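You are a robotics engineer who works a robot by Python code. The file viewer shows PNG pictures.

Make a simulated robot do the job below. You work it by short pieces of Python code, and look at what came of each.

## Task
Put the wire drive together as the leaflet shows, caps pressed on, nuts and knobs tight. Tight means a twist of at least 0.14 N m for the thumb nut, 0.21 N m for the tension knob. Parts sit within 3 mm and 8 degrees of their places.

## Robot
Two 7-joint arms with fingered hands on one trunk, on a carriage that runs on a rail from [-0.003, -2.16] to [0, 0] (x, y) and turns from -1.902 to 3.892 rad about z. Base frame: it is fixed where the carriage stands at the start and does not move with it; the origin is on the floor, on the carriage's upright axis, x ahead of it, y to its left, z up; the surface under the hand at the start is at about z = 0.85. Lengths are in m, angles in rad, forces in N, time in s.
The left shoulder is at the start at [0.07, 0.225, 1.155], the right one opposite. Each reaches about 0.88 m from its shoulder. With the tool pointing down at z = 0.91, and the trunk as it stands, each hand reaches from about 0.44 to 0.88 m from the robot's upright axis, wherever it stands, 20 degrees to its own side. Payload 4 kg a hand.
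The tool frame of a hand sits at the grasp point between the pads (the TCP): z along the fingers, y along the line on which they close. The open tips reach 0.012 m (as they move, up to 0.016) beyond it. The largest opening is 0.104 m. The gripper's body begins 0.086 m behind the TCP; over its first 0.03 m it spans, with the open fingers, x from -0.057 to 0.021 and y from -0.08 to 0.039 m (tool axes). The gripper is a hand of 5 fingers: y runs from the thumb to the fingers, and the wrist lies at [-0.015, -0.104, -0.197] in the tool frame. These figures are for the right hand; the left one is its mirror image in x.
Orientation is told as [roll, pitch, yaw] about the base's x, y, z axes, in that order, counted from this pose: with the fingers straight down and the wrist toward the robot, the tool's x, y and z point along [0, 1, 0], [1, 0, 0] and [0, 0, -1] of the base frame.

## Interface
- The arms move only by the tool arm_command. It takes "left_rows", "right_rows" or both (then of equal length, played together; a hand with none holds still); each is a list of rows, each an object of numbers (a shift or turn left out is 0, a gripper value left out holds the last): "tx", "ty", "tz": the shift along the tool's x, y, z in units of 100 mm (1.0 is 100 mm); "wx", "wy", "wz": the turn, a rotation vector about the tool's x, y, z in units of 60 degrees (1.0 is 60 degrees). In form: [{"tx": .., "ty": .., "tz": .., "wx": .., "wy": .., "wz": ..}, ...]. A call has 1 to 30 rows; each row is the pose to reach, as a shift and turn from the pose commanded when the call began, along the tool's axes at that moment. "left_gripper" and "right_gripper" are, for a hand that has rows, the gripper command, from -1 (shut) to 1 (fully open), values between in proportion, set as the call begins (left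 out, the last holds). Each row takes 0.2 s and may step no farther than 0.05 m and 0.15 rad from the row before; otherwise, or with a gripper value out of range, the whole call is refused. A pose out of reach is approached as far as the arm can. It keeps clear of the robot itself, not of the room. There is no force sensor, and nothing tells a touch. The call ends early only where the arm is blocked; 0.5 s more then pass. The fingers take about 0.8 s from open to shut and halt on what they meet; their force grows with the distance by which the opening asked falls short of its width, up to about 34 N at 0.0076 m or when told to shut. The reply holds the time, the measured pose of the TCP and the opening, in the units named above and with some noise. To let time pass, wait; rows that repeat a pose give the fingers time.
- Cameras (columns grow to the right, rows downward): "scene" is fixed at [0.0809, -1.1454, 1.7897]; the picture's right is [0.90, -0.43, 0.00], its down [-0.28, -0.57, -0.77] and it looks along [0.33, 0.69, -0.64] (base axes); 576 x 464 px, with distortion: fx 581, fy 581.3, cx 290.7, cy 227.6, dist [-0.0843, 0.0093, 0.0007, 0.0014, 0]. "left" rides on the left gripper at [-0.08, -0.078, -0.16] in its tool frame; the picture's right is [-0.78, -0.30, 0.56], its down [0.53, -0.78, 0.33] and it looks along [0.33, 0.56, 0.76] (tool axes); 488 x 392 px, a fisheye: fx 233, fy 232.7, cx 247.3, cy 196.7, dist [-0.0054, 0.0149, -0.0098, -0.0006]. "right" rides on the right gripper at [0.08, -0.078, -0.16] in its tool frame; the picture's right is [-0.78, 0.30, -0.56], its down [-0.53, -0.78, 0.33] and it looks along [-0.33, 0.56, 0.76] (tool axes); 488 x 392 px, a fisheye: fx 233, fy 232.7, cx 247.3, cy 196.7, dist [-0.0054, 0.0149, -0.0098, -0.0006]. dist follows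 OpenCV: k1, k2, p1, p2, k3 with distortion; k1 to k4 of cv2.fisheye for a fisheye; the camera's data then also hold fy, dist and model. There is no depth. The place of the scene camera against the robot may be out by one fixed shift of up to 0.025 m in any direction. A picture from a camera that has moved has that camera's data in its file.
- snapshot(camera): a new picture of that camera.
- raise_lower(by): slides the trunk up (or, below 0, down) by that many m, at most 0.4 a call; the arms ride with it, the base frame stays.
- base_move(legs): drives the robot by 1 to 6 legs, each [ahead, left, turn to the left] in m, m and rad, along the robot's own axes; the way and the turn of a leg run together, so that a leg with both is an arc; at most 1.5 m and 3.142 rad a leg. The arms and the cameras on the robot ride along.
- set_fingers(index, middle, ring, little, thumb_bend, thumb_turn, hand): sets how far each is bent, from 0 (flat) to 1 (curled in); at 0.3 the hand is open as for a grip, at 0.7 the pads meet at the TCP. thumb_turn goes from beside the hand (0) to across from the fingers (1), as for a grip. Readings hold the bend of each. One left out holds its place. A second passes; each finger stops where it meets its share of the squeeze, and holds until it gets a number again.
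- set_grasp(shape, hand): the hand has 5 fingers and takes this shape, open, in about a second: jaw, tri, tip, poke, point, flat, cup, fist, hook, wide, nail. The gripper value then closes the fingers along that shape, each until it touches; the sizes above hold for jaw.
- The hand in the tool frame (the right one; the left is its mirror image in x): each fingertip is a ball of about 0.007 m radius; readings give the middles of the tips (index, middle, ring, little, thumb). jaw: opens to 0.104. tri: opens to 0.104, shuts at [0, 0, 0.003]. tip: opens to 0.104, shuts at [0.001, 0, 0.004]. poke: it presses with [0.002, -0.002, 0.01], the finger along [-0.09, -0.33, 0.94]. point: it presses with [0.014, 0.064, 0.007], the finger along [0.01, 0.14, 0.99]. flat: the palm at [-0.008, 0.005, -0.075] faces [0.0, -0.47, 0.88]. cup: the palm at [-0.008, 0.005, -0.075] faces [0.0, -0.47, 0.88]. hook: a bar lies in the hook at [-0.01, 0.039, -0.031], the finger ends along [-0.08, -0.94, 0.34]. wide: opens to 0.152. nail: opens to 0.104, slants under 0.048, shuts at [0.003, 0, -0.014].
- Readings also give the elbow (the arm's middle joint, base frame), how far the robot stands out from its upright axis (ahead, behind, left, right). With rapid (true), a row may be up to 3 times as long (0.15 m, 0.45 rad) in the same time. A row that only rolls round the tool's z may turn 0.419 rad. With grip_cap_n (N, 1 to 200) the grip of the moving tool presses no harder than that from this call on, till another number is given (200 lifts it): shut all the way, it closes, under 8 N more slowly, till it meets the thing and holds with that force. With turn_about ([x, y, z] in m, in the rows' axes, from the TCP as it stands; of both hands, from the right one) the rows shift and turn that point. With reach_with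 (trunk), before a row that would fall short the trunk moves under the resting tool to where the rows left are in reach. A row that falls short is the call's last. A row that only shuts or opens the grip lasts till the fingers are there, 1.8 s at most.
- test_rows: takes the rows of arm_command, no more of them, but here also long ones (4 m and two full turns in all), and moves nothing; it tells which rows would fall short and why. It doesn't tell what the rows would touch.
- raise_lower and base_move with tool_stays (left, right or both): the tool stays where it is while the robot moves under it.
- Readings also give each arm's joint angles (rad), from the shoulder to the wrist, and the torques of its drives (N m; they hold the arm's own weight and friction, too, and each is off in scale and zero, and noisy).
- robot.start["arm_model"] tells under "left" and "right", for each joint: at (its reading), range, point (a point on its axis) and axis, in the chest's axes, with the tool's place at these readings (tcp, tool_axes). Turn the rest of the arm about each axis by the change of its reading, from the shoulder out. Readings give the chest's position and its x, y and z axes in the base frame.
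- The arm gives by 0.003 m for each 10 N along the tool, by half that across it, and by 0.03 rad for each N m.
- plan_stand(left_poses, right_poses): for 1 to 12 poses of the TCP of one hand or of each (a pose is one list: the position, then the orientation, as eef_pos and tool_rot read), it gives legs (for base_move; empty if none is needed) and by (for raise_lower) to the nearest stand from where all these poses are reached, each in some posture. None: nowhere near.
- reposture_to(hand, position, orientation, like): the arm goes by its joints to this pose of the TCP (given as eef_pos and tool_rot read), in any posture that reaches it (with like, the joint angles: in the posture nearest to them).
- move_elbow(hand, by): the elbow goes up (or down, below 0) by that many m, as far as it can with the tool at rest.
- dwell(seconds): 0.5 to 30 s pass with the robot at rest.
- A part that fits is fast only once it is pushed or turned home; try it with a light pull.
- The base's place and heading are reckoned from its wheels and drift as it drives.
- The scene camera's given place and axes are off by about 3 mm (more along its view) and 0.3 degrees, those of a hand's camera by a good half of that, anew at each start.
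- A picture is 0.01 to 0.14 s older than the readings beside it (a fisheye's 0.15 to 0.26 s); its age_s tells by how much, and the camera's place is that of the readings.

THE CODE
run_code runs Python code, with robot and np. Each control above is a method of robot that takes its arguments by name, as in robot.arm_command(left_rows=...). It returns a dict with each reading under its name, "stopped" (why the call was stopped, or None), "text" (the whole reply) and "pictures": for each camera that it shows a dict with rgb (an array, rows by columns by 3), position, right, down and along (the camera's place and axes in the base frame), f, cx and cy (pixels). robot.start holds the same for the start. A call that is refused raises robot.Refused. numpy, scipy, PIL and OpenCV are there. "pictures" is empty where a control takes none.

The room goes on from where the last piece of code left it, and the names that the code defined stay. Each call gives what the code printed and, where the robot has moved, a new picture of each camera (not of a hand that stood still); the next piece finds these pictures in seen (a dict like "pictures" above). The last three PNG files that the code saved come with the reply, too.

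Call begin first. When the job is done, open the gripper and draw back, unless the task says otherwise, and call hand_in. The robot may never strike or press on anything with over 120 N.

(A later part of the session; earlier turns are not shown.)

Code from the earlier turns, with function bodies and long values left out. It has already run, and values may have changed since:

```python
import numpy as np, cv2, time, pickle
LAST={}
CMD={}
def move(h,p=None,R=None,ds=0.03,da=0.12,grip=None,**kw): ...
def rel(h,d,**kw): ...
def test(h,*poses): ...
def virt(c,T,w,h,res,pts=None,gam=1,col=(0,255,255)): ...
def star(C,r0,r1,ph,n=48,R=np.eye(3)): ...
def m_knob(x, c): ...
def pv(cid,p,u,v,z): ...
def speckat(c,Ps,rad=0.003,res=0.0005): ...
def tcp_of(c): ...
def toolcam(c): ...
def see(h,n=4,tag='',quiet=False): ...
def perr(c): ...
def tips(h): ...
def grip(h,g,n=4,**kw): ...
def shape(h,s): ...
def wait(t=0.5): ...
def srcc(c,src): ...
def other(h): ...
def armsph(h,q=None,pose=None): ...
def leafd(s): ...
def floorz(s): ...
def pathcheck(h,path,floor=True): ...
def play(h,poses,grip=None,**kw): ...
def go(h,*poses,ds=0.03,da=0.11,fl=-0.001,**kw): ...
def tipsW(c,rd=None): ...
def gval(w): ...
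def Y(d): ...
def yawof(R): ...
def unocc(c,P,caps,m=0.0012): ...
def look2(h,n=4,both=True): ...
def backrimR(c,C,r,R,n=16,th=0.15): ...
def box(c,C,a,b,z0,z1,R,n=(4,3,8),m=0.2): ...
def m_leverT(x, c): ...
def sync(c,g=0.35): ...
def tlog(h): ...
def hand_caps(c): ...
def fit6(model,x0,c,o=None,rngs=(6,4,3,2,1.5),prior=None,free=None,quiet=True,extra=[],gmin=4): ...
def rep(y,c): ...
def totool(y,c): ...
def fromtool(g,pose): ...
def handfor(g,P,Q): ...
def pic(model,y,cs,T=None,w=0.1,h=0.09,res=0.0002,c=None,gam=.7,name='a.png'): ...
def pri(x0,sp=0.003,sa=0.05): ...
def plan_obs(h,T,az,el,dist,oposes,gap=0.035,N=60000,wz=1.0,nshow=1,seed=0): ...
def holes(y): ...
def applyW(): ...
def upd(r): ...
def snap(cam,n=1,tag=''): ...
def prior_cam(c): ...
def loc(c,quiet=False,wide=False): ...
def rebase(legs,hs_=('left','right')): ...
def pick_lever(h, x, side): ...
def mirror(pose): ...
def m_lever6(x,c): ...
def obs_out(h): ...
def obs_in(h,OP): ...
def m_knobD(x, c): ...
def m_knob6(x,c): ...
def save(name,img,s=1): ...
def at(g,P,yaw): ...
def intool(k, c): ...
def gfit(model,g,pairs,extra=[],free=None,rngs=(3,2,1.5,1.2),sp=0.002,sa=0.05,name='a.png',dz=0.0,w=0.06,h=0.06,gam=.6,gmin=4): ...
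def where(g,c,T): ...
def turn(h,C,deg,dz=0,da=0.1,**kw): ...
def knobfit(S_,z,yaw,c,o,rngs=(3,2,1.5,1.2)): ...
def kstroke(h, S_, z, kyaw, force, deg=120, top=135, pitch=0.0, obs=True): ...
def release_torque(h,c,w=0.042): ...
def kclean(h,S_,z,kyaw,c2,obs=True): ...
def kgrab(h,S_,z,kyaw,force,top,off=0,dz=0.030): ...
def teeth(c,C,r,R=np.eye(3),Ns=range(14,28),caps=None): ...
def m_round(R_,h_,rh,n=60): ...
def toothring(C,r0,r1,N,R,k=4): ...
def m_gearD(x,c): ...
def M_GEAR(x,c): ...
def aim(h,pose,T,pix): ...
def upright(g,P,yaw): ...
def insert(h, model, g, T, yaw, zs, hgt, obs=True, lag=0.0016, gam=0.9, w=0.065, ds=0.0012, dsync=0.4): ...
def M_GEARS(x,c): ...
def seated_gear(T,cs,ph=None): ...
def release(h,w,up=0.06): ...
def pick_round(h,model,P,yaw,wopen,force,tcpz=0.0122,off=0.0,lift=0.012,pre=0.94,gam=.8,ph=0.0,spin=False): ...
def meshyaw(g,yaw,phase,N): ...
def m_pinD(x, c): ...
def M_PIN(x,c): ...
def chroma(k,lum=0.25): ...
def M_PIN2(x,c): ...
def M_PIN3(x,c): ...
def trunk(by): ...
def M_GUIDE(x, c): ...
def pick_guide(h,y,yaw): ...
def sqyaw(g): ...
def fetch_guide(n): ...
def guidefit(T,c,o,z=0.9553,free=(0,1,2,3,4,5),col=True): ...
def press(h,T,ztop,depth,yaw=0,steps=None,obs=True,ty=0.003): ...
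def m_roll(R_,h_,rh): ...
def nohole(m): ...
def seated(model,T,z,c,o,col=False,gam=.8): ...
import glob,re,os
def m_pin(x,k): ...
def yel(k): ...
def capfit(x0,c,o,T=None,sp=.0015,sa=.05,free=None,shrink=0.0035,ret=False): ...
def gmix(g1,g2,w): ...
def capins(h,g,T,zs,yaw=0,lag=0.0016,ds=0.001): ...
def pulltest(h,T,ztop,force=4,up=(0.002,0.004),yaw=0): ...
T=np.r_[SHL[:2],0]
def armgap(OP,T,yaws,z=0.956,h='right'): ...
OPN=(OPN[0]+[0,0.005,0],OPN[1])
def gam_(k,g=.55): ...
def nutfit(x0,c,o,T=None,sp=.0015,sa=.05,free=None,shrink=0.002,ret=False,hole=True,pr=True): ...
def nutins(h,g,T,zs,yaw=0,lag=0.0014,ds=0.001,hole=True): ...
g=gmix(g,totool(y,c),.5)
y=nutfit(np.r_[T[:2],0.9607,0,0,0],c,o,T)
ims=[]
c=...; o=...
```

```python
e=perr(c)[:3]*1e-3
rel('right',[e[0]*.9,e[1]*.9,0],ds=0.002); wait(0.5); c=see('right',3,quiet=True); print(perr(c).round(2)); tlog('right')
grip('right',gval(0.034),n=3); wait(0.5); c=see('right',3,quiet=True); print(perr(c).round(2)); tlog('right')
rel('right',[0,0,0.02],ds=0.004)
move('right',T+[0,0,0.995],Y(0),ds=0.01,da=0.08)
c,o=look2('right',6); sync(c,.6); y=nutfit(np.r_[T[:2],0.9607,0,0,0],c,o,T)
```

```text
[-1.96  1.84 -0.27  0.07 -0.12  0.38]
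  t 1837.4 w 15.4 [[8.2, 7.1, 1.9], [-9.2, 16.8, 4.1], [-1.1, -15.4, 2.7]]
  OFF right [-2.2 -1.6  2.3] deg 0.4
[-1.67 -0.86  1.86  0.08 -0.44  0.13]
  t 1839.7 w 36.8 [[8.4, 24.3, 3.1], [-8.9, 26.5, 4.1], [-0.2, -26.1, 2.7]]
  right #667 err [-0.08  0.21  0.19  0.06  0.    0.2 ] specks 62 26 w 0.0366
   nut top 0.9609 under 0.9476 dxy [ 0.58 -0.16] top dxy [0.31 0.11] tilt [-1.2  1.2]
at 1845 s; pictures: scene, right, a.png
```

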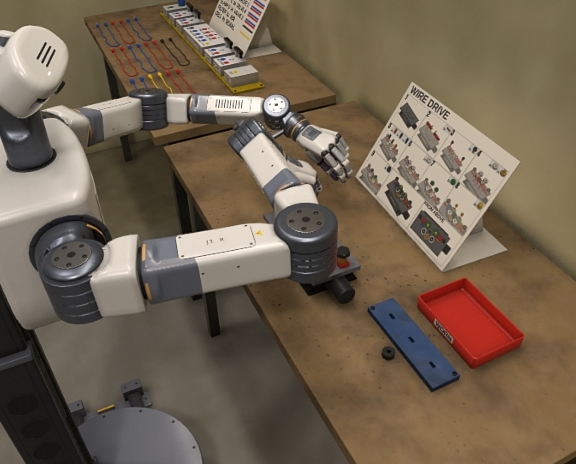

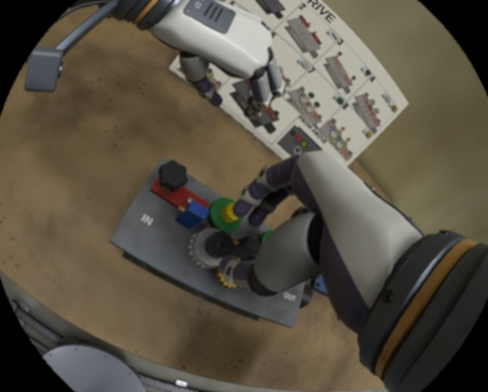

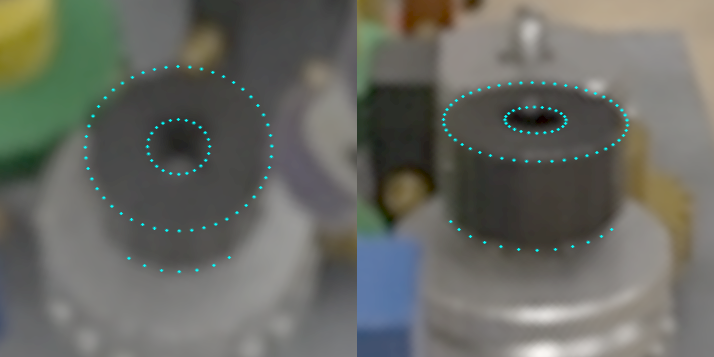

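```python
def yawpath(h,T,z,y1,oy=0.0,step=8):
    y0=yawof(CMD[h][1]); z0=CMD[h][0][2]; n=int(abs(y1-y0)/step)+1
    return [(T+[0,0,z0+(z-z0)*i/n]+Y(y0+(y1-y0)*i/n)[:,1]*oy,Y(y0+(y1-y0)*i/n)) for i in range(1,n+1)]
def ngrab(h,T,ztop,yaw,force,dzg=0.0068,w=0.011,wo=0.024,oy=0.0003):
    if abs(LAST[h+'_gripper_width']-wo)>0.003: grip(h,gval(wo),n=2)
    zu=max(ztop,0.9562)+0.0155
    if CMD[h][0][2]<zu-0.001: move(h,np.r_[CMD[h][0][:2],zu],ds=0.004)
    play(h,yawpath(h,T,zu,yaw,oy,step=16 if abs(CMD[h][0][2]-zu)<0.0015 and np.linalg.norm((CMD[h][0]-T)[:2])<0.0008 and False else 8))
    wait(0.4); c=see(h,3,quiet=True); sync(c,.6)
    move(h,T+[0,0,ztop+dzg]+Y(yaw)[:,1]*oy,Y(yaw),ds=0.003); wait(0.5); c=see(h,3,quiet=True); e0=perr(c)
    grip(h,gval(w),n=1,grip_cap_n=force); wait(0.8); c=see(h,3,quiet=True)
    print('  grab: err before',e0[:3].round(1),'after',perr(c).round(2),'w',LAST[h+'_gripper_width'],(tips(h)[[0,1,4]]*1e3).round(1).tolist())
    return c
def nturn(h,T,deg,dz=0,seg=50,ims=None,lim=2.8):
    n=int(np.ceil(deg/seg))
    for i in range(n):
        turn(h,T,-deg/n,dz=dz/n,da=0.09); wait(0.3); c=see(h,3,quiet=True); e=perr(c); et=tcp_of(c)[1].T@e[:3]
        print('   yaw %.0f err(tool xy)'%yawof(CMD[h][1]),et[:2].round(1),'z %.1f'%e[2],'rz %.2f'%e[5],(tips(h)[[0,1,4],:2]*1e3).round(1).tolist(),'tq',LAST[h+'_joint torques'][4:])
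        if ims is not None: o=see(other(h),2,quiet=True); ims.append(np.vstack([virt(k,T+[0,0,0.955],0.08,0.06,0.00025,gam=.5) for k in(c,o)]))
        if np.linalg.norm(e[:2])>lim or abs(tips(h)[4,0])>0.004: print('   RESISTS'); return c,False
    return c,True
print(armgap(OPN,T,(0,-20,0,30,60,90,110,130,140),z=0.965)); print(test('right',(T+[0,0,0.965],Y(60)),(T+[0,0,0.965],Y(130)))[:40])
c=ngrab('right',T,0.9608,100,7)
rel('right',[0,0,-0.001],ds=0.001)
ims=[]; c,ok=nturn('right',T,110,dz=-0.0004,seg=28,ims=ims); save('a.png',np.hstack(ims))
```

```text
(np.float64(0.0), [(0, np.float64(0.054), np.float64(0.0)), (-20, np.float64(0.062), np.float64(0.0)), (0, np.float64(0.054), np.float64(0.0)), (30, np.float64(0.049), np.float64(0.0001)), (60, np.float64(0.046), np.float64(0.0)), (90, np.float64(0.054), np.float64(0.0001)), (110, np.float64(0.053), np.float64(0.0)), (130, np.float64(0.056), np.float64(0.0)), (140, np.float64(0.051), np.float64(0.0))])
every row is in reach
right fingertips a
Traceback (most recent call last):
  File "code158", line 23, in <module>
    c=ngrab('right',T,0.9608,100,7)
  File "code158", line 9, in ngrab
    wait(0.4); c=see(h,3,quiet=True); sync(c,.6)
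    ~~~~^^^^^
Refused: 0.4 is not a number from 0.5 to 30
at 1849 s; pictures: scene, right
```

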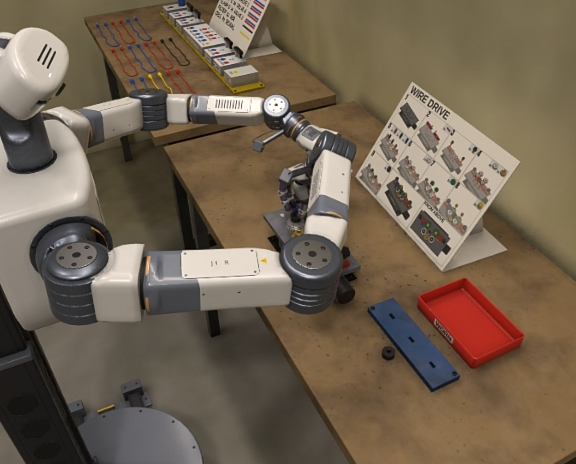

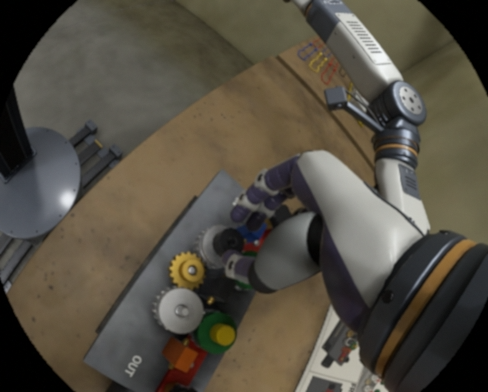

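```python
_wait=wait
def wait(s): return _wait(max(0.5,s))
c=ngrab('right',T,0.9608,100,7)
rel('right',[0,0,-0.001],ds=0.001)
ims=[]; c,ok=nturn('right',T,110,dz=-0.0004,seg=28,ims=ims); save('a.png',np.hstack(ims))
```

```text
grab: err before [ 0.4 -0.1 -0.4] after [ 0.45  0.02  0.39 -0.4  -0.07 -0.05] w 0.0193 [[7.6, 16.0, 3.5], [-9.0, 15.2, 3.0], [-0.4, -16.8, 2.8]]
   yaw 72 err(tool xy) [-0.1 -0. ] z 1.4 rz 0.06 [[8.7, 14.9], [-8.2, 15.8], [-0.3, -16.5]] tq [-0.1, 0.52, -0.01]
   yaw 45 err(tool xy) [-1.   0.2] z 2.7 rz -0.11 [[7.7, 13.3], [-8.1, 13.7], [2.0, -13.6]] tq [-0.07, 0.23, 0.0]
   yaw 17 err(tool xy) [-0.8  0.8] z 3.3 rz -0.20 [[9.2, 11.0], [-8.8, 13.3], [-1.0, -12.1]] tq [-0.12, 0.09, -0.04]
   yaw -10 err(tool xy) [-0.5  0.8] z 3.6 rz -0.11 [[8.8, 9.7], [-8.8, 13.3], [-1.0, -12.1]] tq [0.01, 0.07, -0.05]
at 1863 s; pictures: scene, right, a.png
```

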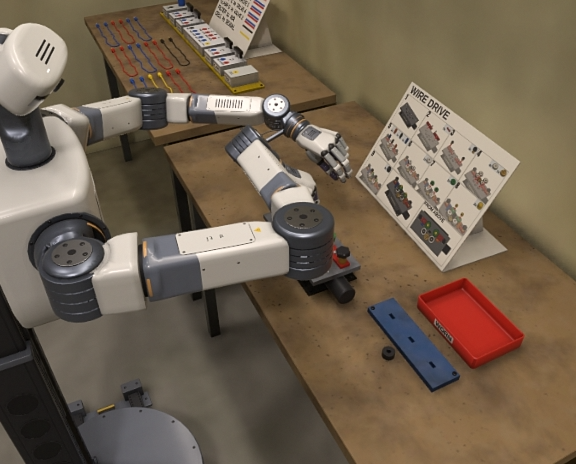

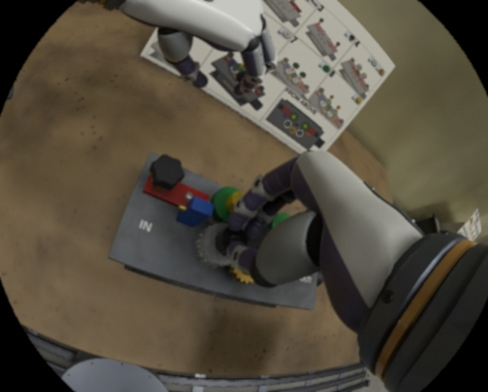

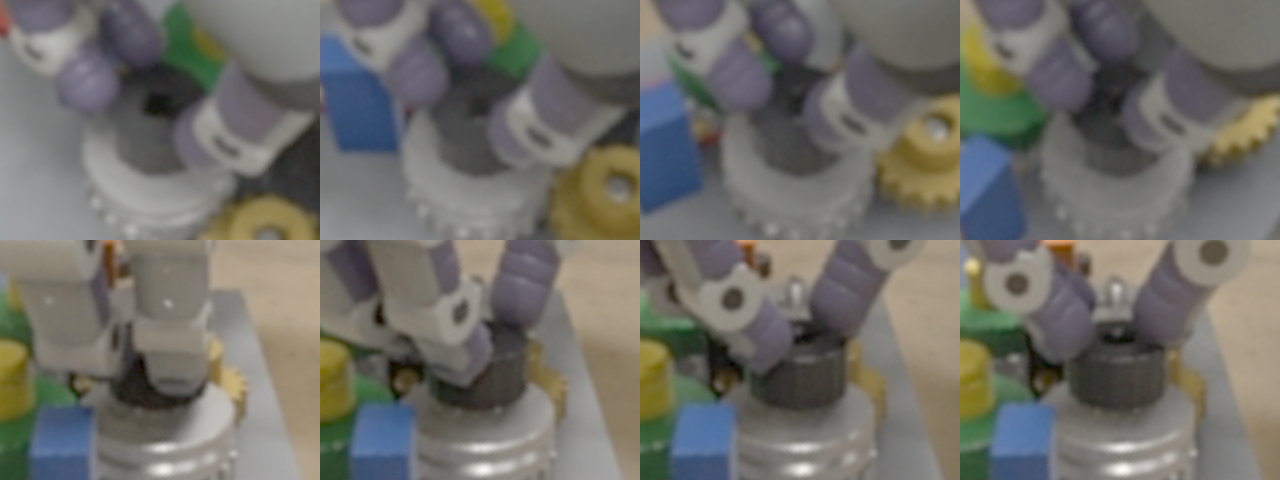

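```python
def nlook(h,T,ztop,zu=None,free=[0,1,2],n=6,yaw=None):
    grip(h,gval(0.024),n=2)
    move(h,np.r_[CMD[h][0][:2],ztop+0.022 if zu is None else zu],ds=0.004)
    if yaw is not None: move(h,None,Y(yaw),da=0.12)
    c,o=look2(h,n); sync(c,.5); y=nutfit(np.r_[T[:2],ztop,0,0,0],c,o,T,free=free); return y,c,o
y,c,o=nlook('right',T,0.9606)
```

```text
right #680 err [-0.2  -0.14  0.31  0.14 -0.12 -0.05] specks 62 27 w 0.0236
   nut top 0.9602 under 0.9469 dxy [ 0.3  -0.76] top dxy [ 0.3  -0.76] tilt [0. 0.]
at 1866 s; pictures: scene, right, a.png
```

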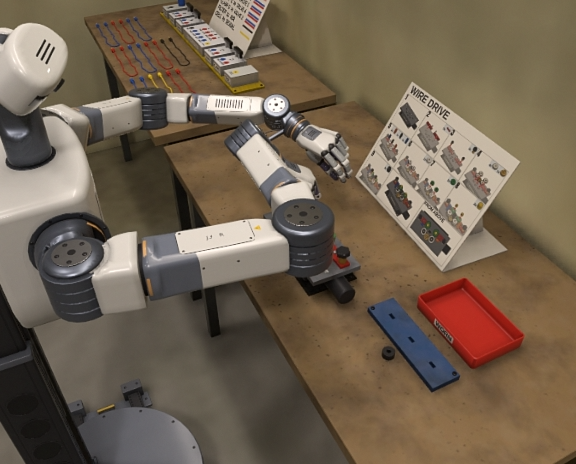

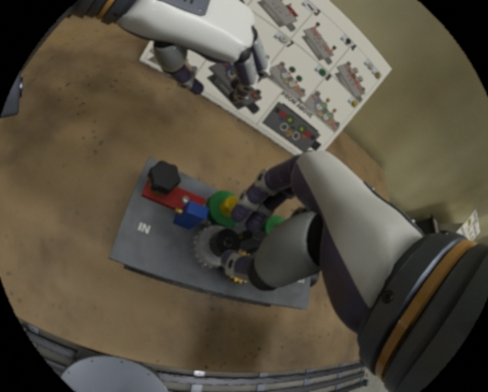

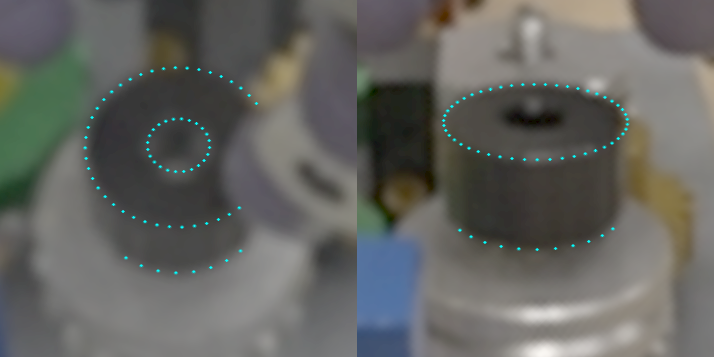

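```python
def nz(h,T,ztop,n=6):
    c,o=look2(h,n); sync(c,.5)
    y=nutfit(np.r_[T[:2]+[0.0003,-0.0002],ztop,0,0,0],c,o,None,free=[2]); y3=nutfit(y,c,o,None,free=[0,1,2]); print('  NUT z-only %.5f'%y[2],' free %.5f'%y3[2],((y3[:2]-T[:2])*1e3).round(2)); return y[2],c,o
def tstroke(h,T,ztop,y0=130,y1=-20,dzg=0.008,w=0.008,seg=50,ims=None,oy=0.0005,pitch=0.00125):
    zu=max(ztop,0.9562)+0.017
    if abs(LAST[h+'_gripper_width']-w)>0.002: grip(h,gval(w),n=3,grip_cap_n=20)
    if CMD[h][0][2]<zu-0.001: move(h,np.r_[CMD[h][0][:2],zu],ds=0.004)
    play(h,yawpath(h,T,zu,y0,oy)); wait(0.5); c=see(h,3,quiet=True); sync(c,.6)
    move(h,T+[0,0,ztop+dzg]+Y(y0)[:,1]*oy,Y(y0),ds=0.003)
    c,ok=nturn(h,T,y0-y1,dz=-pitch*(y0-y1)/360,seg=seg,ims=ims)
    move(h,np.r_[CMD[h][0][:2],ztop+0.022],ds=0.004)
    return ok
z,c,o=nz('right',T,0.9603); ZH=[z]
for i in range(2):
    ims=[]; ok=tstroke('right',T,z,ims=ims); save('b.png',np.hstack(ims)); z,c,o=nz('right',T,z-0.0004); ZH.append(z)
    if not ok: break
```

```text
right #682 err [-0.06  0.03  0.06  0.08 -0.01 -0.02] specks 61 24 w 0.0236
  NUT z-only 0.96049  free 0.96019 [ 0.25 -0.67]
  OFF right [-1.3  0.5  4.8] deg 0.5
   yaw 80 err(tool xy) [1.1 1.3] z 4.1 rz 0.26 [[9.1, 11.9], [-8.9, 11.2], [0.0, -11.4]] tq [-0.63, 0.12, -0.12]
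   yaw 30 err(tool xy) [0.7 1.4] z 4.3 rz 0.09 [[9.1, 11.9], [-8.1, 10.6], [0.2, -12.3]] tq [0.1, -0.43, -0.03]
  OFF right [1.2 0.4 3.5] deg 0.7
   yaw -20 err(tool xy) [0.  0.9] z 3.9 rz -0.11 [[9.1, 11.9], [-8.3, 11.4], [0.2, -12.3]] tq [0.29, 0.05, -0.01]
  right #691 err [ 0.18 -0.93 -0.3  -0.02  0.16 -0.13] specks 60 27 w 0.0075
  NUT z-only 0.96001  free 0.95956 [ 0.5  -0.98]
  OFF right [-0.6  1.2  4.1] deg 0.3
   yaw 80 err(tool xy) [ 1.  -0.3] z 2.5 rz 0.34 [[9.6, 10.7], [-8.9, 5.8], [-1.2, -10.6]] tq [-0.37, 0.75, -0.14]
   yaw 30 err(tool xy) [ 0.6 -0. ] z 3.1 rz 0.35 [[7.8, 10.3], [-9.1, 9.7], [-0.2, -12.1]] tq [-0.55, -0.14, -0.04]
  OFF right [ 1.3 -0.1  4.2] deg 0.7
   yaw -20 err(tool xy) [0.5 0.5] z 4.7 rz 0.33 [[8.7, 10.3], [-9.5, 11.2], [-0.2, -12.1]] tq [0.29, -0.36, -0.04]
  right #700 err [-0.26 -0.92  0.2  -0.06 -0.15  0.35] specks 61 28 w 0.0093
  NUT z-only 0.95980  free 0.95949 [ 0.38 -0.65]
at 1902 s; pictures: scene, right, b.png, a.png
```

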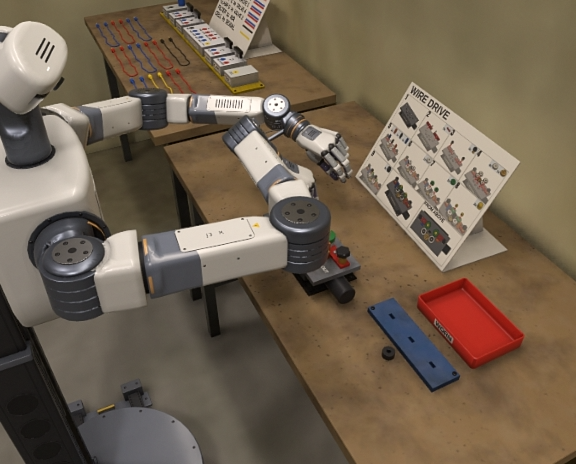

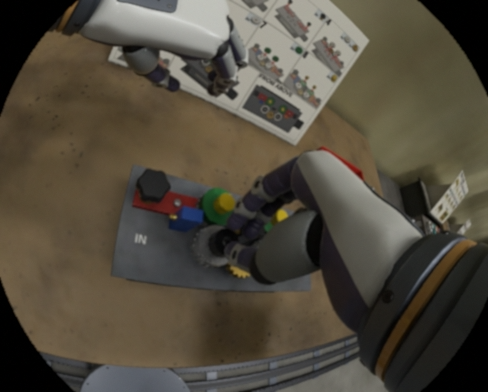

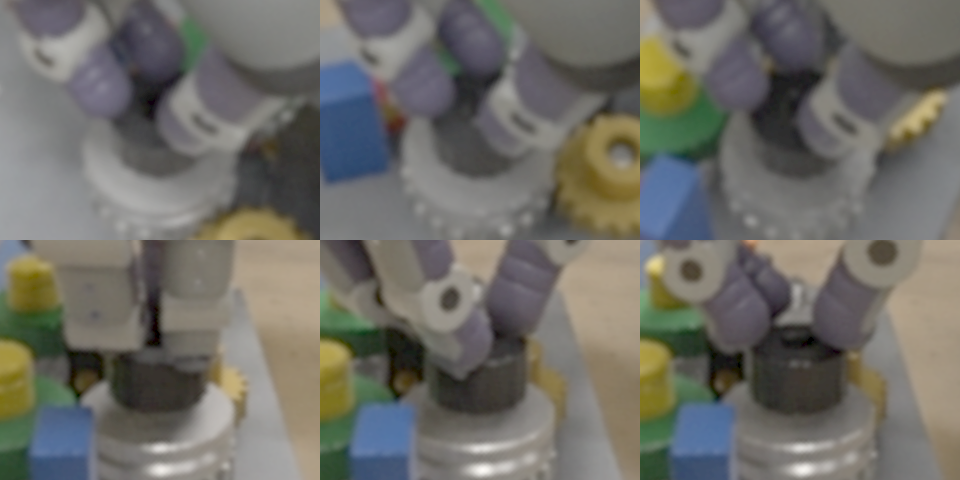

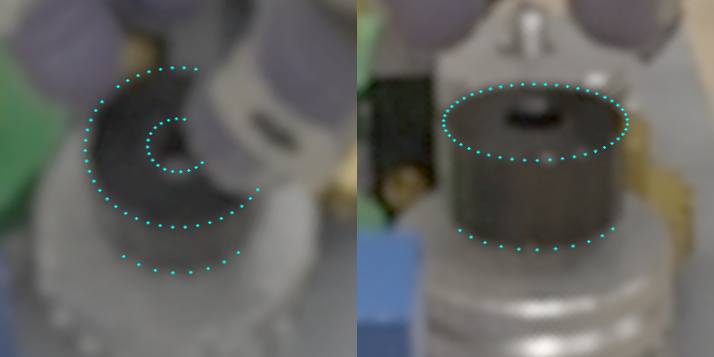

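```python
for i in range(5):
    ims=[]; ok=tstroke('right',T,z,ims=ims,dzg=0.009,seg=75,pitch=0.001); save('b.png',np.hstack(ims)); z,c,o=nz('right',T,z-0.0004); ZH.append(z)
    if not ok: break
print(np.diff(ZH)*1e3)
```

```text
yaw 55 err(tool xy) [0.8 0.7] z 3.3 rz 0.34 [[8.7, 10.3], [-9.2, 10.6], [-0.2, -12.1]] tq [-0.43, -0.2, -0.06]
  OFF right [1.1 0.6 3.4] deg 0.7
   yaw -20 err(tool xy) [0.5 1.1] z 3.3 rz 0.06 [[8.7, 10.3], [-9.2, 10.6], [-0.2, -12.1]] tq [0.1, -0.19, -0.06]
  right #707 err [ 0.03 -1.05 -0.46  0.37 -0.13  0.08] specks 62 27 w 0.0091
  NUT z-only 0.95937  free 0.95903 [ 0.39 -0.74]
  OFF right [-0.7  1.3  4.1] deg 0.5
   yaw 55 err(tool xy) [1.1 1.2] z 3.5 rz 0.32 [[8.7, 10.3], [-9.7, 11.9], [-0.2, -12.1]] tq [-0.56, 0.02, -0.05]
   yaw -20 err(tool xy) [-0.4  0.9] z 2.6 rz 0.20 [[8.7, 10.3], [-8.5, 9.5], [-0.2, -12.1]] tq [-0.08, 0.0, 0.03]
  right #714 err [-0.02 -0.4   0.21 -0.    0.07  0.19] specks 62 27 w 0.008
  NUT z-only 0.95893  free 0.95859 [ 0.27 -0.74]
  OFF right [-1.6  2.2  3.4] deg 0.6
   yaw 55 err(tool xy) [0.9 1.1] z 2.8 rz 0.15 [[8.7, 10.3], [-8.8, 10.6], [-0.2, -12.1]] tq [-0.4, -0.06, -0.07]
   yaw -20 err(tool xy) [0.5 0.9] z 2.8 rz 0.14 [[8.7, 10.3], [-8.8, 10.6], [-0.2, -12.1]] tq [-0.17, -0.42, -0.04]
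  right #721 err [-0.05 -0.81  0.13  0.19 -0.03  0.1 ] specks 63 27 w 0.0072
  NUT z-only 0.95859  free 0.95833 [ 0.36 -0.61]
   yaw 55 err(tool xy) [0.4 0.6] z 3.1 rz 0.08 [[8.7, 10.3], [-8.9, 11.9], [0.3, -11.8]] tq [-0.21, -0.15, -0.05]
   yaw -20 err(tool xy) [-0.   0.4] z 3.2 rz 0.07 [[8.7, 10.3], [-8.2, 10.8], [0.3, -11.8]] tq [0.13, -0.14, -0.09]
  right #728 err [-0.02 -1.2  -0.54  0.07 -0.17  0.07] specks 61 27 w 0.0084
  NUT z-only 0.95822  free 0.95781 [ 0.73 -0.75]
  OFF right [0.  1.9 4. ] deg 0.5
   yaw 55 err(tool xy) [1.2 1.3] z 3.2 rz 0.25 [[8.7, 10.3], [-8.7, 10.4], [0.3, -11.8]] tq [-0.38, 0.01, -0.08]
   yaw -20 err(tool xy) [0.8 0.3] z 2.9 rz 0.10 [[8.7, 10.3], [-8.9, 10.6], [0.3, -11.8]] tq [0.0, -0.37, -0.08]
  right #735 err [-0.33 -0.66  0.15 -0.21  0.04  0.02] specks 60 25 w 0.0084
  NUT z-only 0.95788  free 0.95780 [ 0.8  -0.14]
[-0.484  -0.2049 -0.4319 -0.4407 -0.3423 -0.3614 -0.3422]
at 1983 s; pictures: scene, b.png, a.png
```

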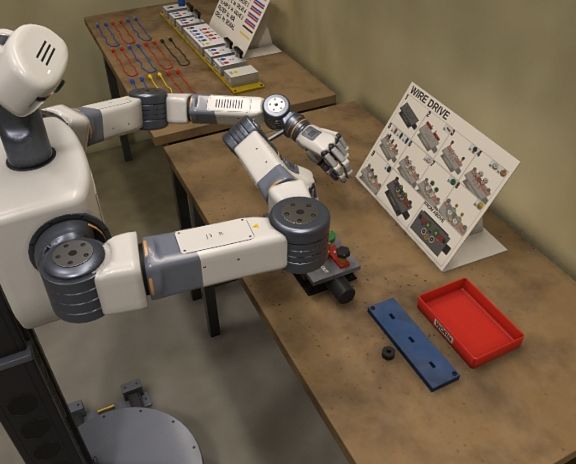

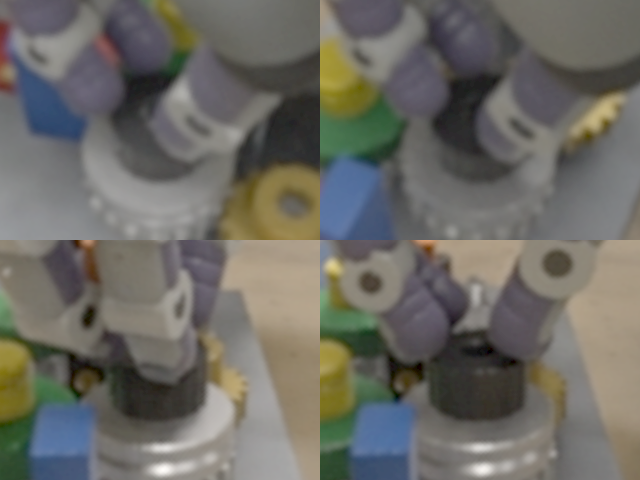

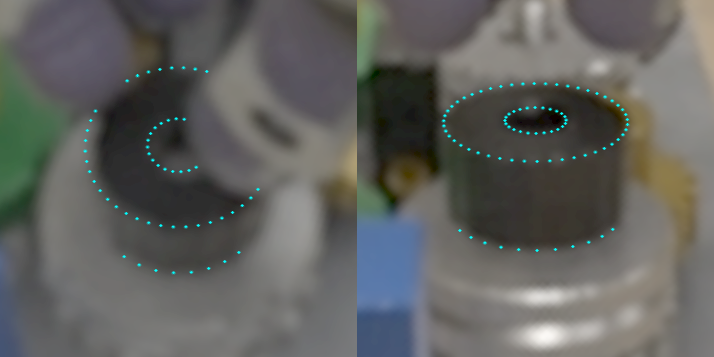

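```python
for i in range(9):
    ims=[]; ok=tstroke('right',T,z,ims=ims,dzg=0.009,seg=75,pitch=0.001); save('b.png',np.hstack(ims)); z,c,o=nz('right',T,z-0.0003); ZH.append(z)
    if not ok or ZH[-3]-ZH[-1]<0.0004: break
print(np.diff(ZH)*1e3)
```

```text
yaw 55 err(tool xy) [0.5 0.7] z 2.7 rz 0.18 [[8.7, 10.3], [-8.6, 10.7], [0.3, -11.8]] tq [-0.3, -0.21, -0.05]
   yaw -20 err(tool xy) [-0.2  1.2] z 2.8 rz 0.34 [[8.7, 10.3], [-8.6, 10.7], [0.3, -11.8]] tq [0.17, -0.28, -0.08]
  right #742 err [-0.41 -0.72 -0.21  0.12 -0.06  0.35] specks 65 28 w 0.0078
  NUT z-only 0.95741  free 0.95710 [ 0.47 -0.7 ]
   yaw 55 err(tool xy) [0.8 0.6] z 2.8 rz -0.10 [[8.7, 10.3], [-8.8, 11.4], [0.3, -11.8]] tq [-0.37, -0.28, -0.04]
  OFF right [0.9 0.7 3.3] deg 0.5
   yaw -20 err(tool xy) [0.7 0.8] z 2.9 rz 0.03 [[8.7, 10.3], [-8.8, 11.4], [0.1, -12.5]] tq [-0.07, -0.36, -0.09]
  right #749 err [ 0.17 -0.78 -0.66 -0.05  0.02 -0.03] specks 64 29 w 0.0089
  NUT z-only 0.95707  free 0.95686 [ 0.55 -0.52]
  OFF right [-1.9  1.2  2.9] deg 0.3
   yaw 55 err(tool xy) [1.3 0.8] z 2.9 rz 0.12 [[8.7, 10.3], [-9.0, 11.7], [0.0, -12.1]] tq [-0.4, -0.25, -0.04]
   yaw -20 err(tool xy) [0.2 0.8] z 2.7 rz 0.38 [[8.7, 10.3], [-10.2, 10.1], [0.0, -12.1]] tq [0.27, -0.32, -0.16]
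  right #756 err [-0.23 -0.6   0.36  0.05 -0.05  0.38] specks 63 26 w 0.008
  NUT z-only 0.95665  free 0.95627 [ 0.27 -0.85]
  OFF right [-1.5  1.   3.3] deg 0.6
   yaw 55 err(tool xy) [0.9 1.3] z 3.2 rz 0.16 [[8.7, 10.3], [-9.3, 11.2], [0.0, -12.1]] tq [-0.25, -0.32, -0.06]
  OFF right [ 0.8 -0.3  3.7] deg 0.5
   yaw -20 err(tool xy) [1.  1.4] z 3.6 rz 0.03 [[8.7, 10.3], [-8.6, 10.3], [0.0, -11.0]] tq [-0.25, -0.33, -0.04]
  right #763 err [ 0.31 -1.01  0.16  0.   -0.02 -0.06] specks 65 26 w 0.0093
  NUT z-only 0.95605  free 0.95595 [ 0.7  -0.28]
   yaw 55 err(tool xy) [-1.9  0.9] z 2.0 rz 0.01 [[8.7, 10.3], [-8.1, 12.2], [0.6, -11.4]] tq [0.41, -0.01, 0.06]
  OFF right [ 0.8 -0.2  3.8] deg 0.7
   yaw -20 err(tool xy) [-0.8  0.5] z 2.8 rz -0.06 [[9.1, 10.5], [-9.4, 9.8], [0.3, -12.4]] tq [-0.18, 0.33, 0.03]
  right #770 err [-0.08 -0.96 -0.21 -0.03 -0.36  0.  ] specks 62 27 w 0.0085
  NUT z-only 0.95615  free 0.95605 [ 0.3  -0.35]
   yaw 55 err(tool xy) [-1.6  0.9] z 1.6 rz -0.02 [[8.6, 11.1], [-9.3, 11.5], [-1.0, -12.5]] tq [0.39, 0.22, 0.07]
   yaw -20 err(tool xy) [-2.5  2.3] z 2.5 rz 0.20 [[8.6, 11.1], [-7.7, 11.4], [-0.9, -12.4]] tq [-0.37, 1.12, 0.2]
   RESISTS
  right #777 err [ 0.8  -0.77 -0.79 -0.11 -0.19  0.2 ] specks 65 25 w 0.0094
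  NUT z-only 0.95614  free 0.95585 [ 0.64 -0.42]
[-0.484  -0.2049 -0.4319 -0.4407 -0.3423 -0.3614 -0.3422 -0.4726 -0.3393 -0.4248 -0.5925  0.1009 -0.0138]
at 2081 s; pictures: scene, right, b.png, a.png
```

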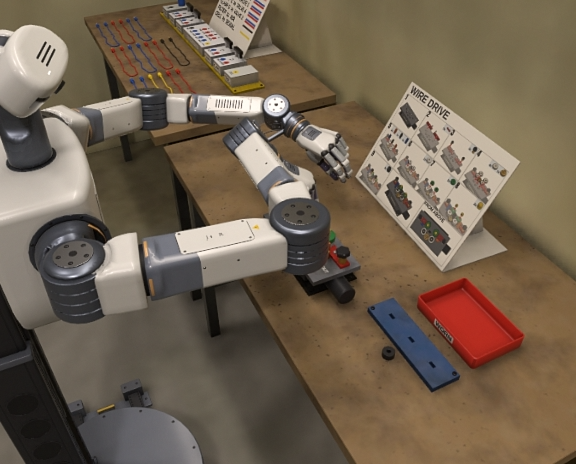

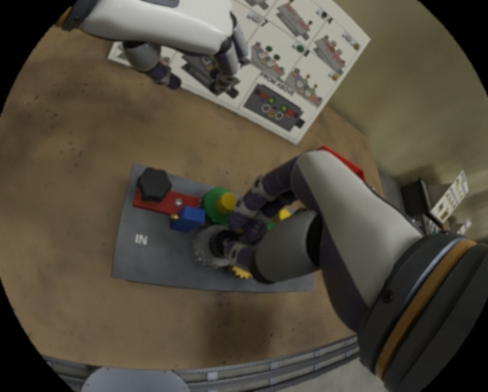

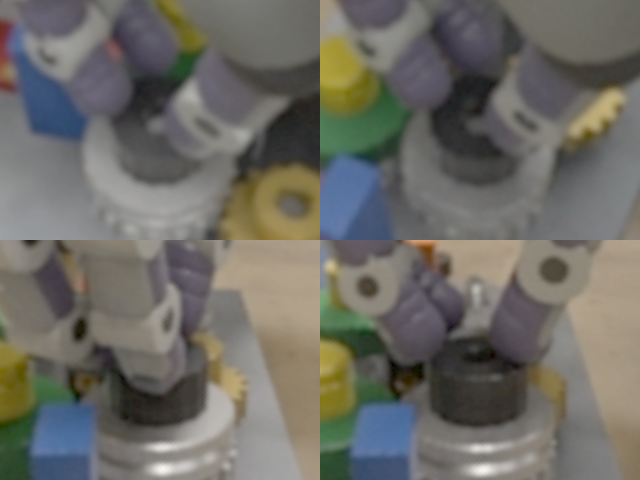

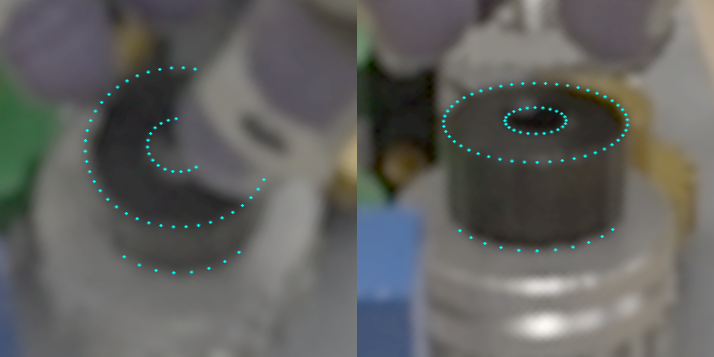

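```python
z=0.9560
c=ngrab('right',T,z,14,18,dzg=0.002,w=0.009,wo=0.0225,oy=-0.0003)
ims=[]; c,ok=nturn('right',T,28,seg=7,ims=ims,lim=3.5); save('a.png',np.hstack(ims))
```

```text
grab: err before [-0.4  0.2  0.6] after [-0.68  0.1   0.19 -0.18 -0.08 -0.03] w 0.02 [[8.4, 16.1, 2.3], [-8.4, 16.6, 3.3], [-1.1, -15.4, 1.6]]
   yaw 7 err(tool xy) [ 0.3 -0.8] z 0.0 rz 0.06 [[8.6, 16.1], [-8.4, 16.6], [-1.2, -16.9]] tq [-1.25, 0.03, 0.08]
   yaw -0 err(tool xy) [ 0.6 -0.7] z -0.2 rz 0.03 [[8.6, 16.1], [-7.6, 17.1], [-1.1, -16.2]] tq [-1.28, -0.12, -0.02]
   yaw -7 err(tool xy) [ 0.6 -0.8] z 0.3 rz 0.17 [[9.0, 15.2], [-8.7, 17.4], [-1.1, -16.2]] tq [-1.15, -0.67, 0.04]
   yaw -14 err(tool xy) [ 0.7 -0.6] z 0.4 rz 0.39 [[9.0, 15.2], [-9.0, 15.8], [-0.8, -16.0]] tq [-1.29, -0.58, 0.13]
at 2092 s; pictures: scene, right, a.png
```

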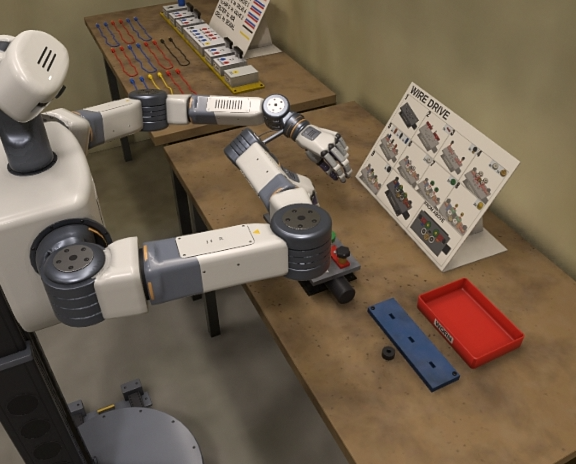

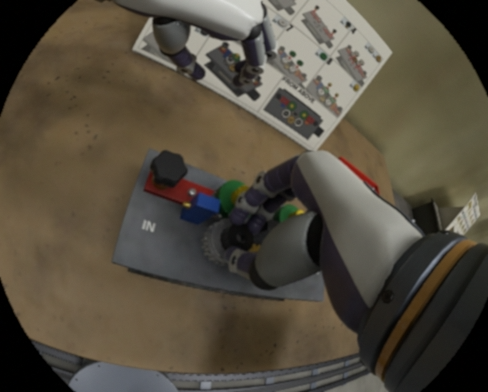

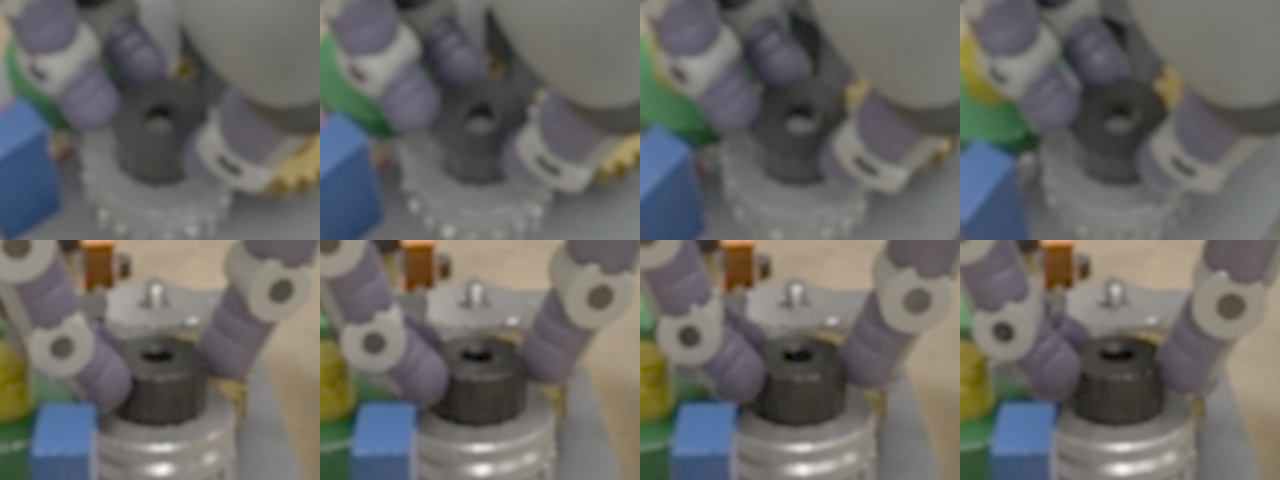

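```python
ims=[]; c,ok=nturn('right',T,8,seg=4,ims=ims,lim=3.5)
wait(0.6); c=see('right',5,quiet=True); q0=np.array(LAST['right_joint torques']); print(perr(c).round(2))
tw,c2=release_torque('right',c,0.0225); print(perr(c2).round(2), (q0-np.array(LAST['right_joint torques'])).round(2)); tlog('right')
o=see('left',2,quiet=True); ims.append(np.vstack([virt(k,T+[0,0,0.955],0.08,0.06,0.00025,gam=.5) for k in(c2,o)])); save('a.png',np.hstack(ims))
```

```text
yaw -18 err(tool xy) [ 0.8 -1.1] z 0.5 rz 0.22 [[9.0, 15.2], [-8.5, 17.0], [-1.1, -15.5]] tq [-0.64, -1.02, 0.05]
   yaw -22 err(tool xy) [ 0.9 -1. ] z 0.5 rz 0.45 [[9.0, 15.2], [-8.5, 17.0], [-1.1, -15.5]] tq [-0.73, -0.84, 0.12]
[-0.55  1.06  0.46  0.12  0.15  0.45]
   spring-back: mm [0.33 0.81 0.01] deg [ 0.01 -0.02  0.37]  twist 0.22 N m
[-0.88  0.25  0.45  0.1   0.17  0.07] [ 0.08  1.55 -0.12 -0.09  0.18 -0.69  0.02]
  t 2096.5 w 22.9 [[8.2, 18.0, 4.5], [-9.6, 18.3, 3.3], [-0.9, -19.2, 3.5]]
at 2097 s; pictures: scene, right, a.png
```

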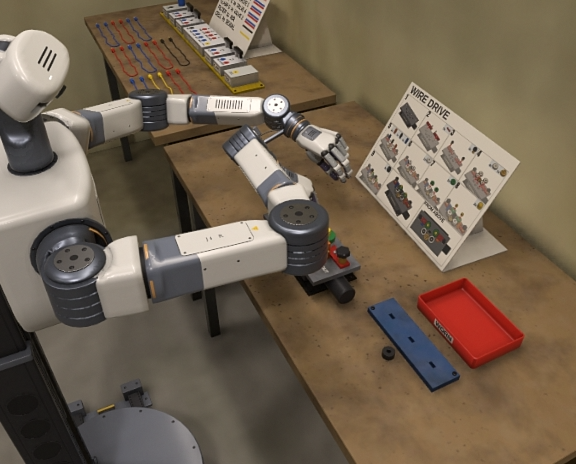

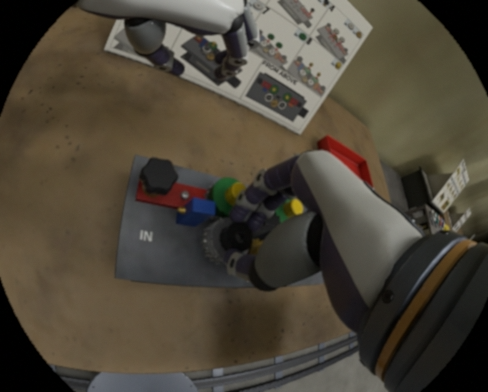

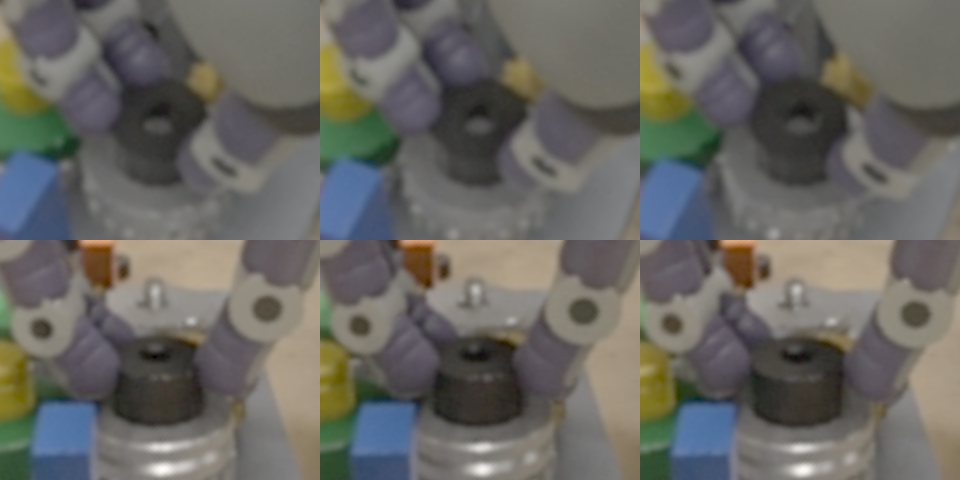

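```python
c=ngrab('right',T,z,14,26,dzg=0.0015,w=0.009,wo=0.0225,oy=0.0003)
ims=[]; c,ok=nturn('right',T,32,seg=8,ims=ims,lim=3.5)
wait(0.6); c=see('right',5,quiet=True); print(perr(c).round(2))
tw,c2=release_torque('right',c,0.0225); print(perr(c2).round(2)); tlog('right'); save('b.png',np.hstack(ims))
move('right',np.r_[CMD['right'][0][:2],z+0.022],ds=0.004); z2,c,o=nz('right',T,z)
```

```text
grab: err before [0.  0.2 1.1] after [-0.61  0.11  0.58 -0.07 -0.14 -0.11] w 0.0142 [[9.2, 14.2, 4.5], [-9.6, 15.1, 3.5], [-1.2, -17.7, 3.1]]
   yaw 6 err(tool xy) [ 0.8 -0.4] z 0.6 rz 0.38 [[10.0, 12.9], [-9.7, 15.1], [-2.6, -17.6]] tq [-1.21, 0.05, 0.03]
   yaw -2 err(tool xy) [ 1.7 -0.6] z 0.6 rz 0.52 [[8.3, 13.5], [-9.4, 15.8], [-3.0, -17.5]] tq [-1.08, -0.74, 0.03]
   yaw -10 err(tool xy) [ 1.6 -0.6] z 0.8 rz 0.82 [[8.3, 13.5], [-7.8, 16.0], [-3.0, -17.5]] tq [-0.98, -0.84, 0.17]
  OFF right [5.1 0.7 0.6] deg 0.3
   yaw -18 err(tool xy) [3.4 5.6] z 1.6 rz -0.20 [[7.8, 9.9], [-8.7, 11.4], [12.3, 5.1]] tq [1.83, -1.38, -0.39]
   RESISTS
[ 5.99  1.83  2.82  0.4  -0.24 -0.3 ]
   spring-back: mm [6.35 1.53 2.55] deg [ 0.26 -0.52 -0.38]  twist -0.22 N m
[-0.36  0.29  0.28  0.14  0.28  0.08]
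  t 2111.6 w 22.3 [[9.8, 17.8, 4.0], [-8.2, 17.9, 4.0], [0.3, -19.9, 2.9]]
  right #810 err [-0.48  0.18  0.56  0.11  0.27  0.07] specks 67 28 w 0.0218
  NUT z-only 0.95600  free 0.95576 [ 0.36 -0.38]
at 2114 s; pictures: scene, right, b.png, a.png
```

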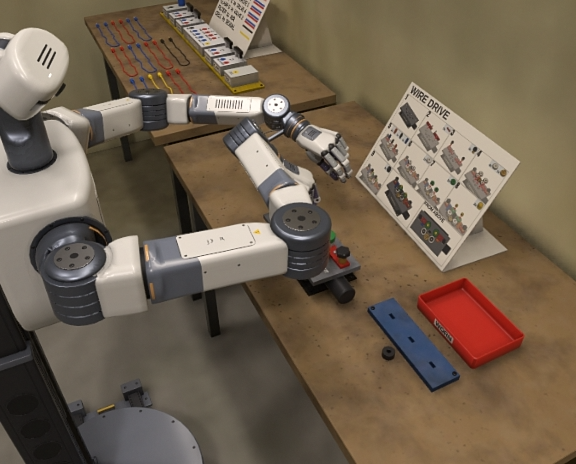

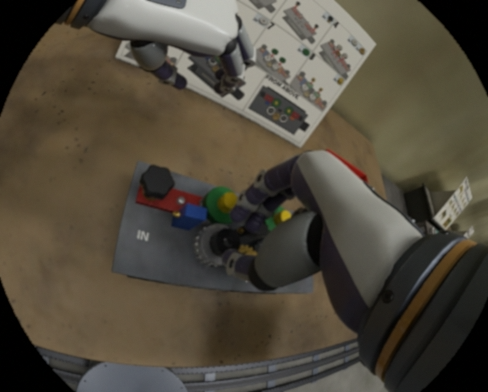

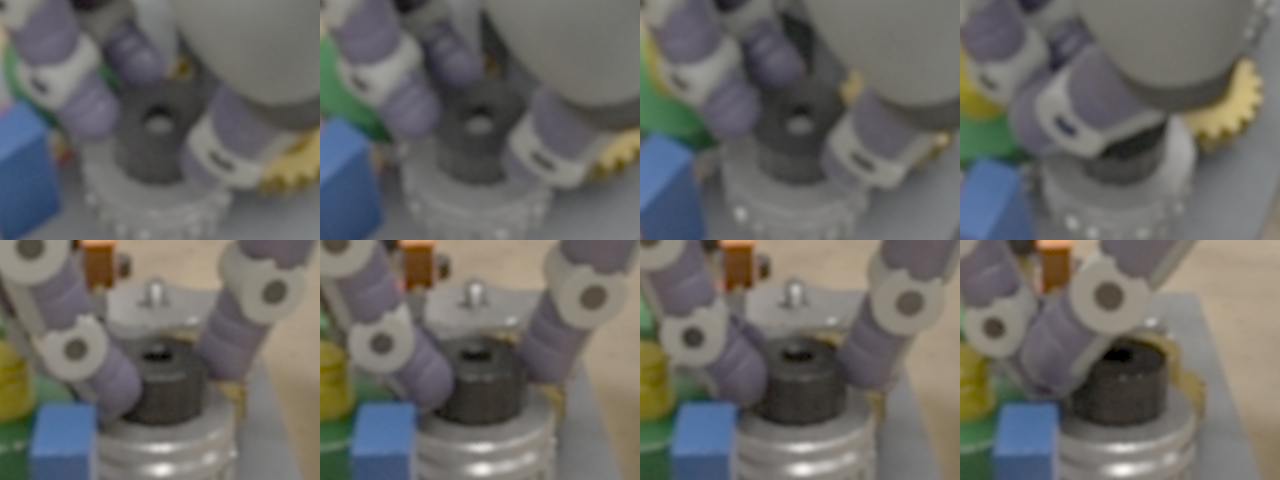

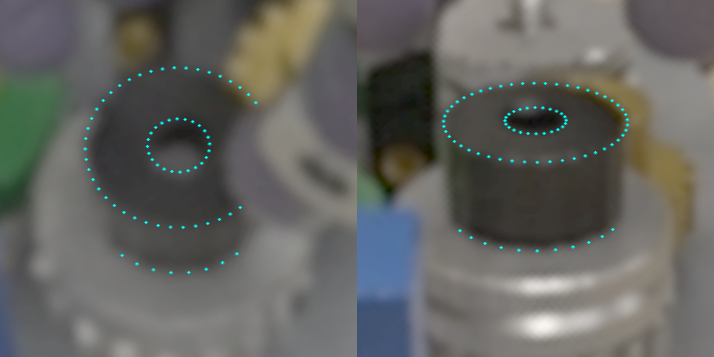

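```python
def ntighten(h,T,z,force=20,y0=14,dzg=0.001,target=0.5,maxdeg=36,step=4,oy=0.0):
    c=ngrab(h,T,z,y0,force,dzg=dzg,w=0.009,wo=0.0225,oy=oy); ims=[]; r=[]
    for i in range(int(maxdeg/step)):
        c,ok=nturn(h,T,step,seg=step,ims=ims,lim=3.0); r.append(perr(c)[5])
        if not ok or r[-1]>target+0.1 or (len(r)>1 and min(r[-2:])>target-0.05): break
    wait(0.6); c=see(h,5,quiet=True); print(perr(c).round(2))
    tw,c2=release_torque(h,c,0.0225); print(perr(c2).round(2)); tlog(h); save('b.png',np.hstack(ims[-4:]))
    move(h,np.r_[CMD[h][0][:2],z+0.022],ds=0.004); return tw
tw=ntighten('right',T,0.956); z2,c,o=nz('right',T,z)
```

```text
grab: err before [0.  0.4 1.5] after [-0.31  0.81  0.99  0.11 -0.33  0.03] w 0.0171 [[8.4, 13.8, 4.3], [-8.1, 16.1, 3.1], [0.2, -17.0, 3.5]]
   yaw 10 err(tool xy) [ 1.4 -0.2] z 1.0 rz 0.22 [[8.4, 13.8], [-8.1, 16.1], [-1.0, -17.1]] tq [-0.95, -0.34, -0.03]
   yaw 6 err(tool xy) [ 1.6 -0.3] z 0.9 rz 0.15 [[8.4, 13.8], [-8.1, 16.1], [-2.6, -17.6]] tq [-0.96, -0.36, 0.03]
   yaw 2 err(tool xy) [ 1.6 -0.2] z 0.6 rz 0.57 [[8.4, 13.8], [-8.1, 16.1], [-2.6, -17.6]] tq [-1.14, -0.32, 0.06]
   yaw -2 err(tool xy) [ 1.6 -0.6] z 0.7 rz 0.36 [[9.4, 13.6], [-8.1, 16.1], [-2.9, -16.5]] tq [-0.9, -0.79, 0.04]
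   yaw -6 err(tool xy) [ 2.1 -0.6] z 0.8 rz 0.44 [[9.3, 13.1], [-8.1, 17.0], [-2.1, -16.9]] tq [-0.95, -0.77, 0.12]
  OFF right [3.7 3.3 0.7] deg 0.6
   yaw -10 err(tool xy) [5.1 4.3] z -0.3 rz 0.14 [[7.1, 7.9], [-8.9, 11.7], [13.6, 3.6]] tq [1.18, -2.31, -0.44]
   RESISTS
[ 5.46  3.87  0.66  0.22 -0.36  0.02]
   spring-back: mm [5.8  3.2  0.42] deg [ 0.23 -0.27 -0.18]  twist -0.11 N m
[-0.34  0.67  0.24 -0.02 -0.09  0.2 ]
  t 2128.2 w 22.8 [[8.4, 15.6, 3.3], [-9.4, 17.2, 3.6], [-0.2, -17.5, 1.8]]
  right #829 err [ 0.46  0.26 -0.17  0.03 -0.07  0.21] specks 62 26 w 0.0228
  NUT z-only 0.95604  free 0.95583 [ 0.5 -0.4]
at 2130 s; pictures: scene, right, b.png, a.png
```

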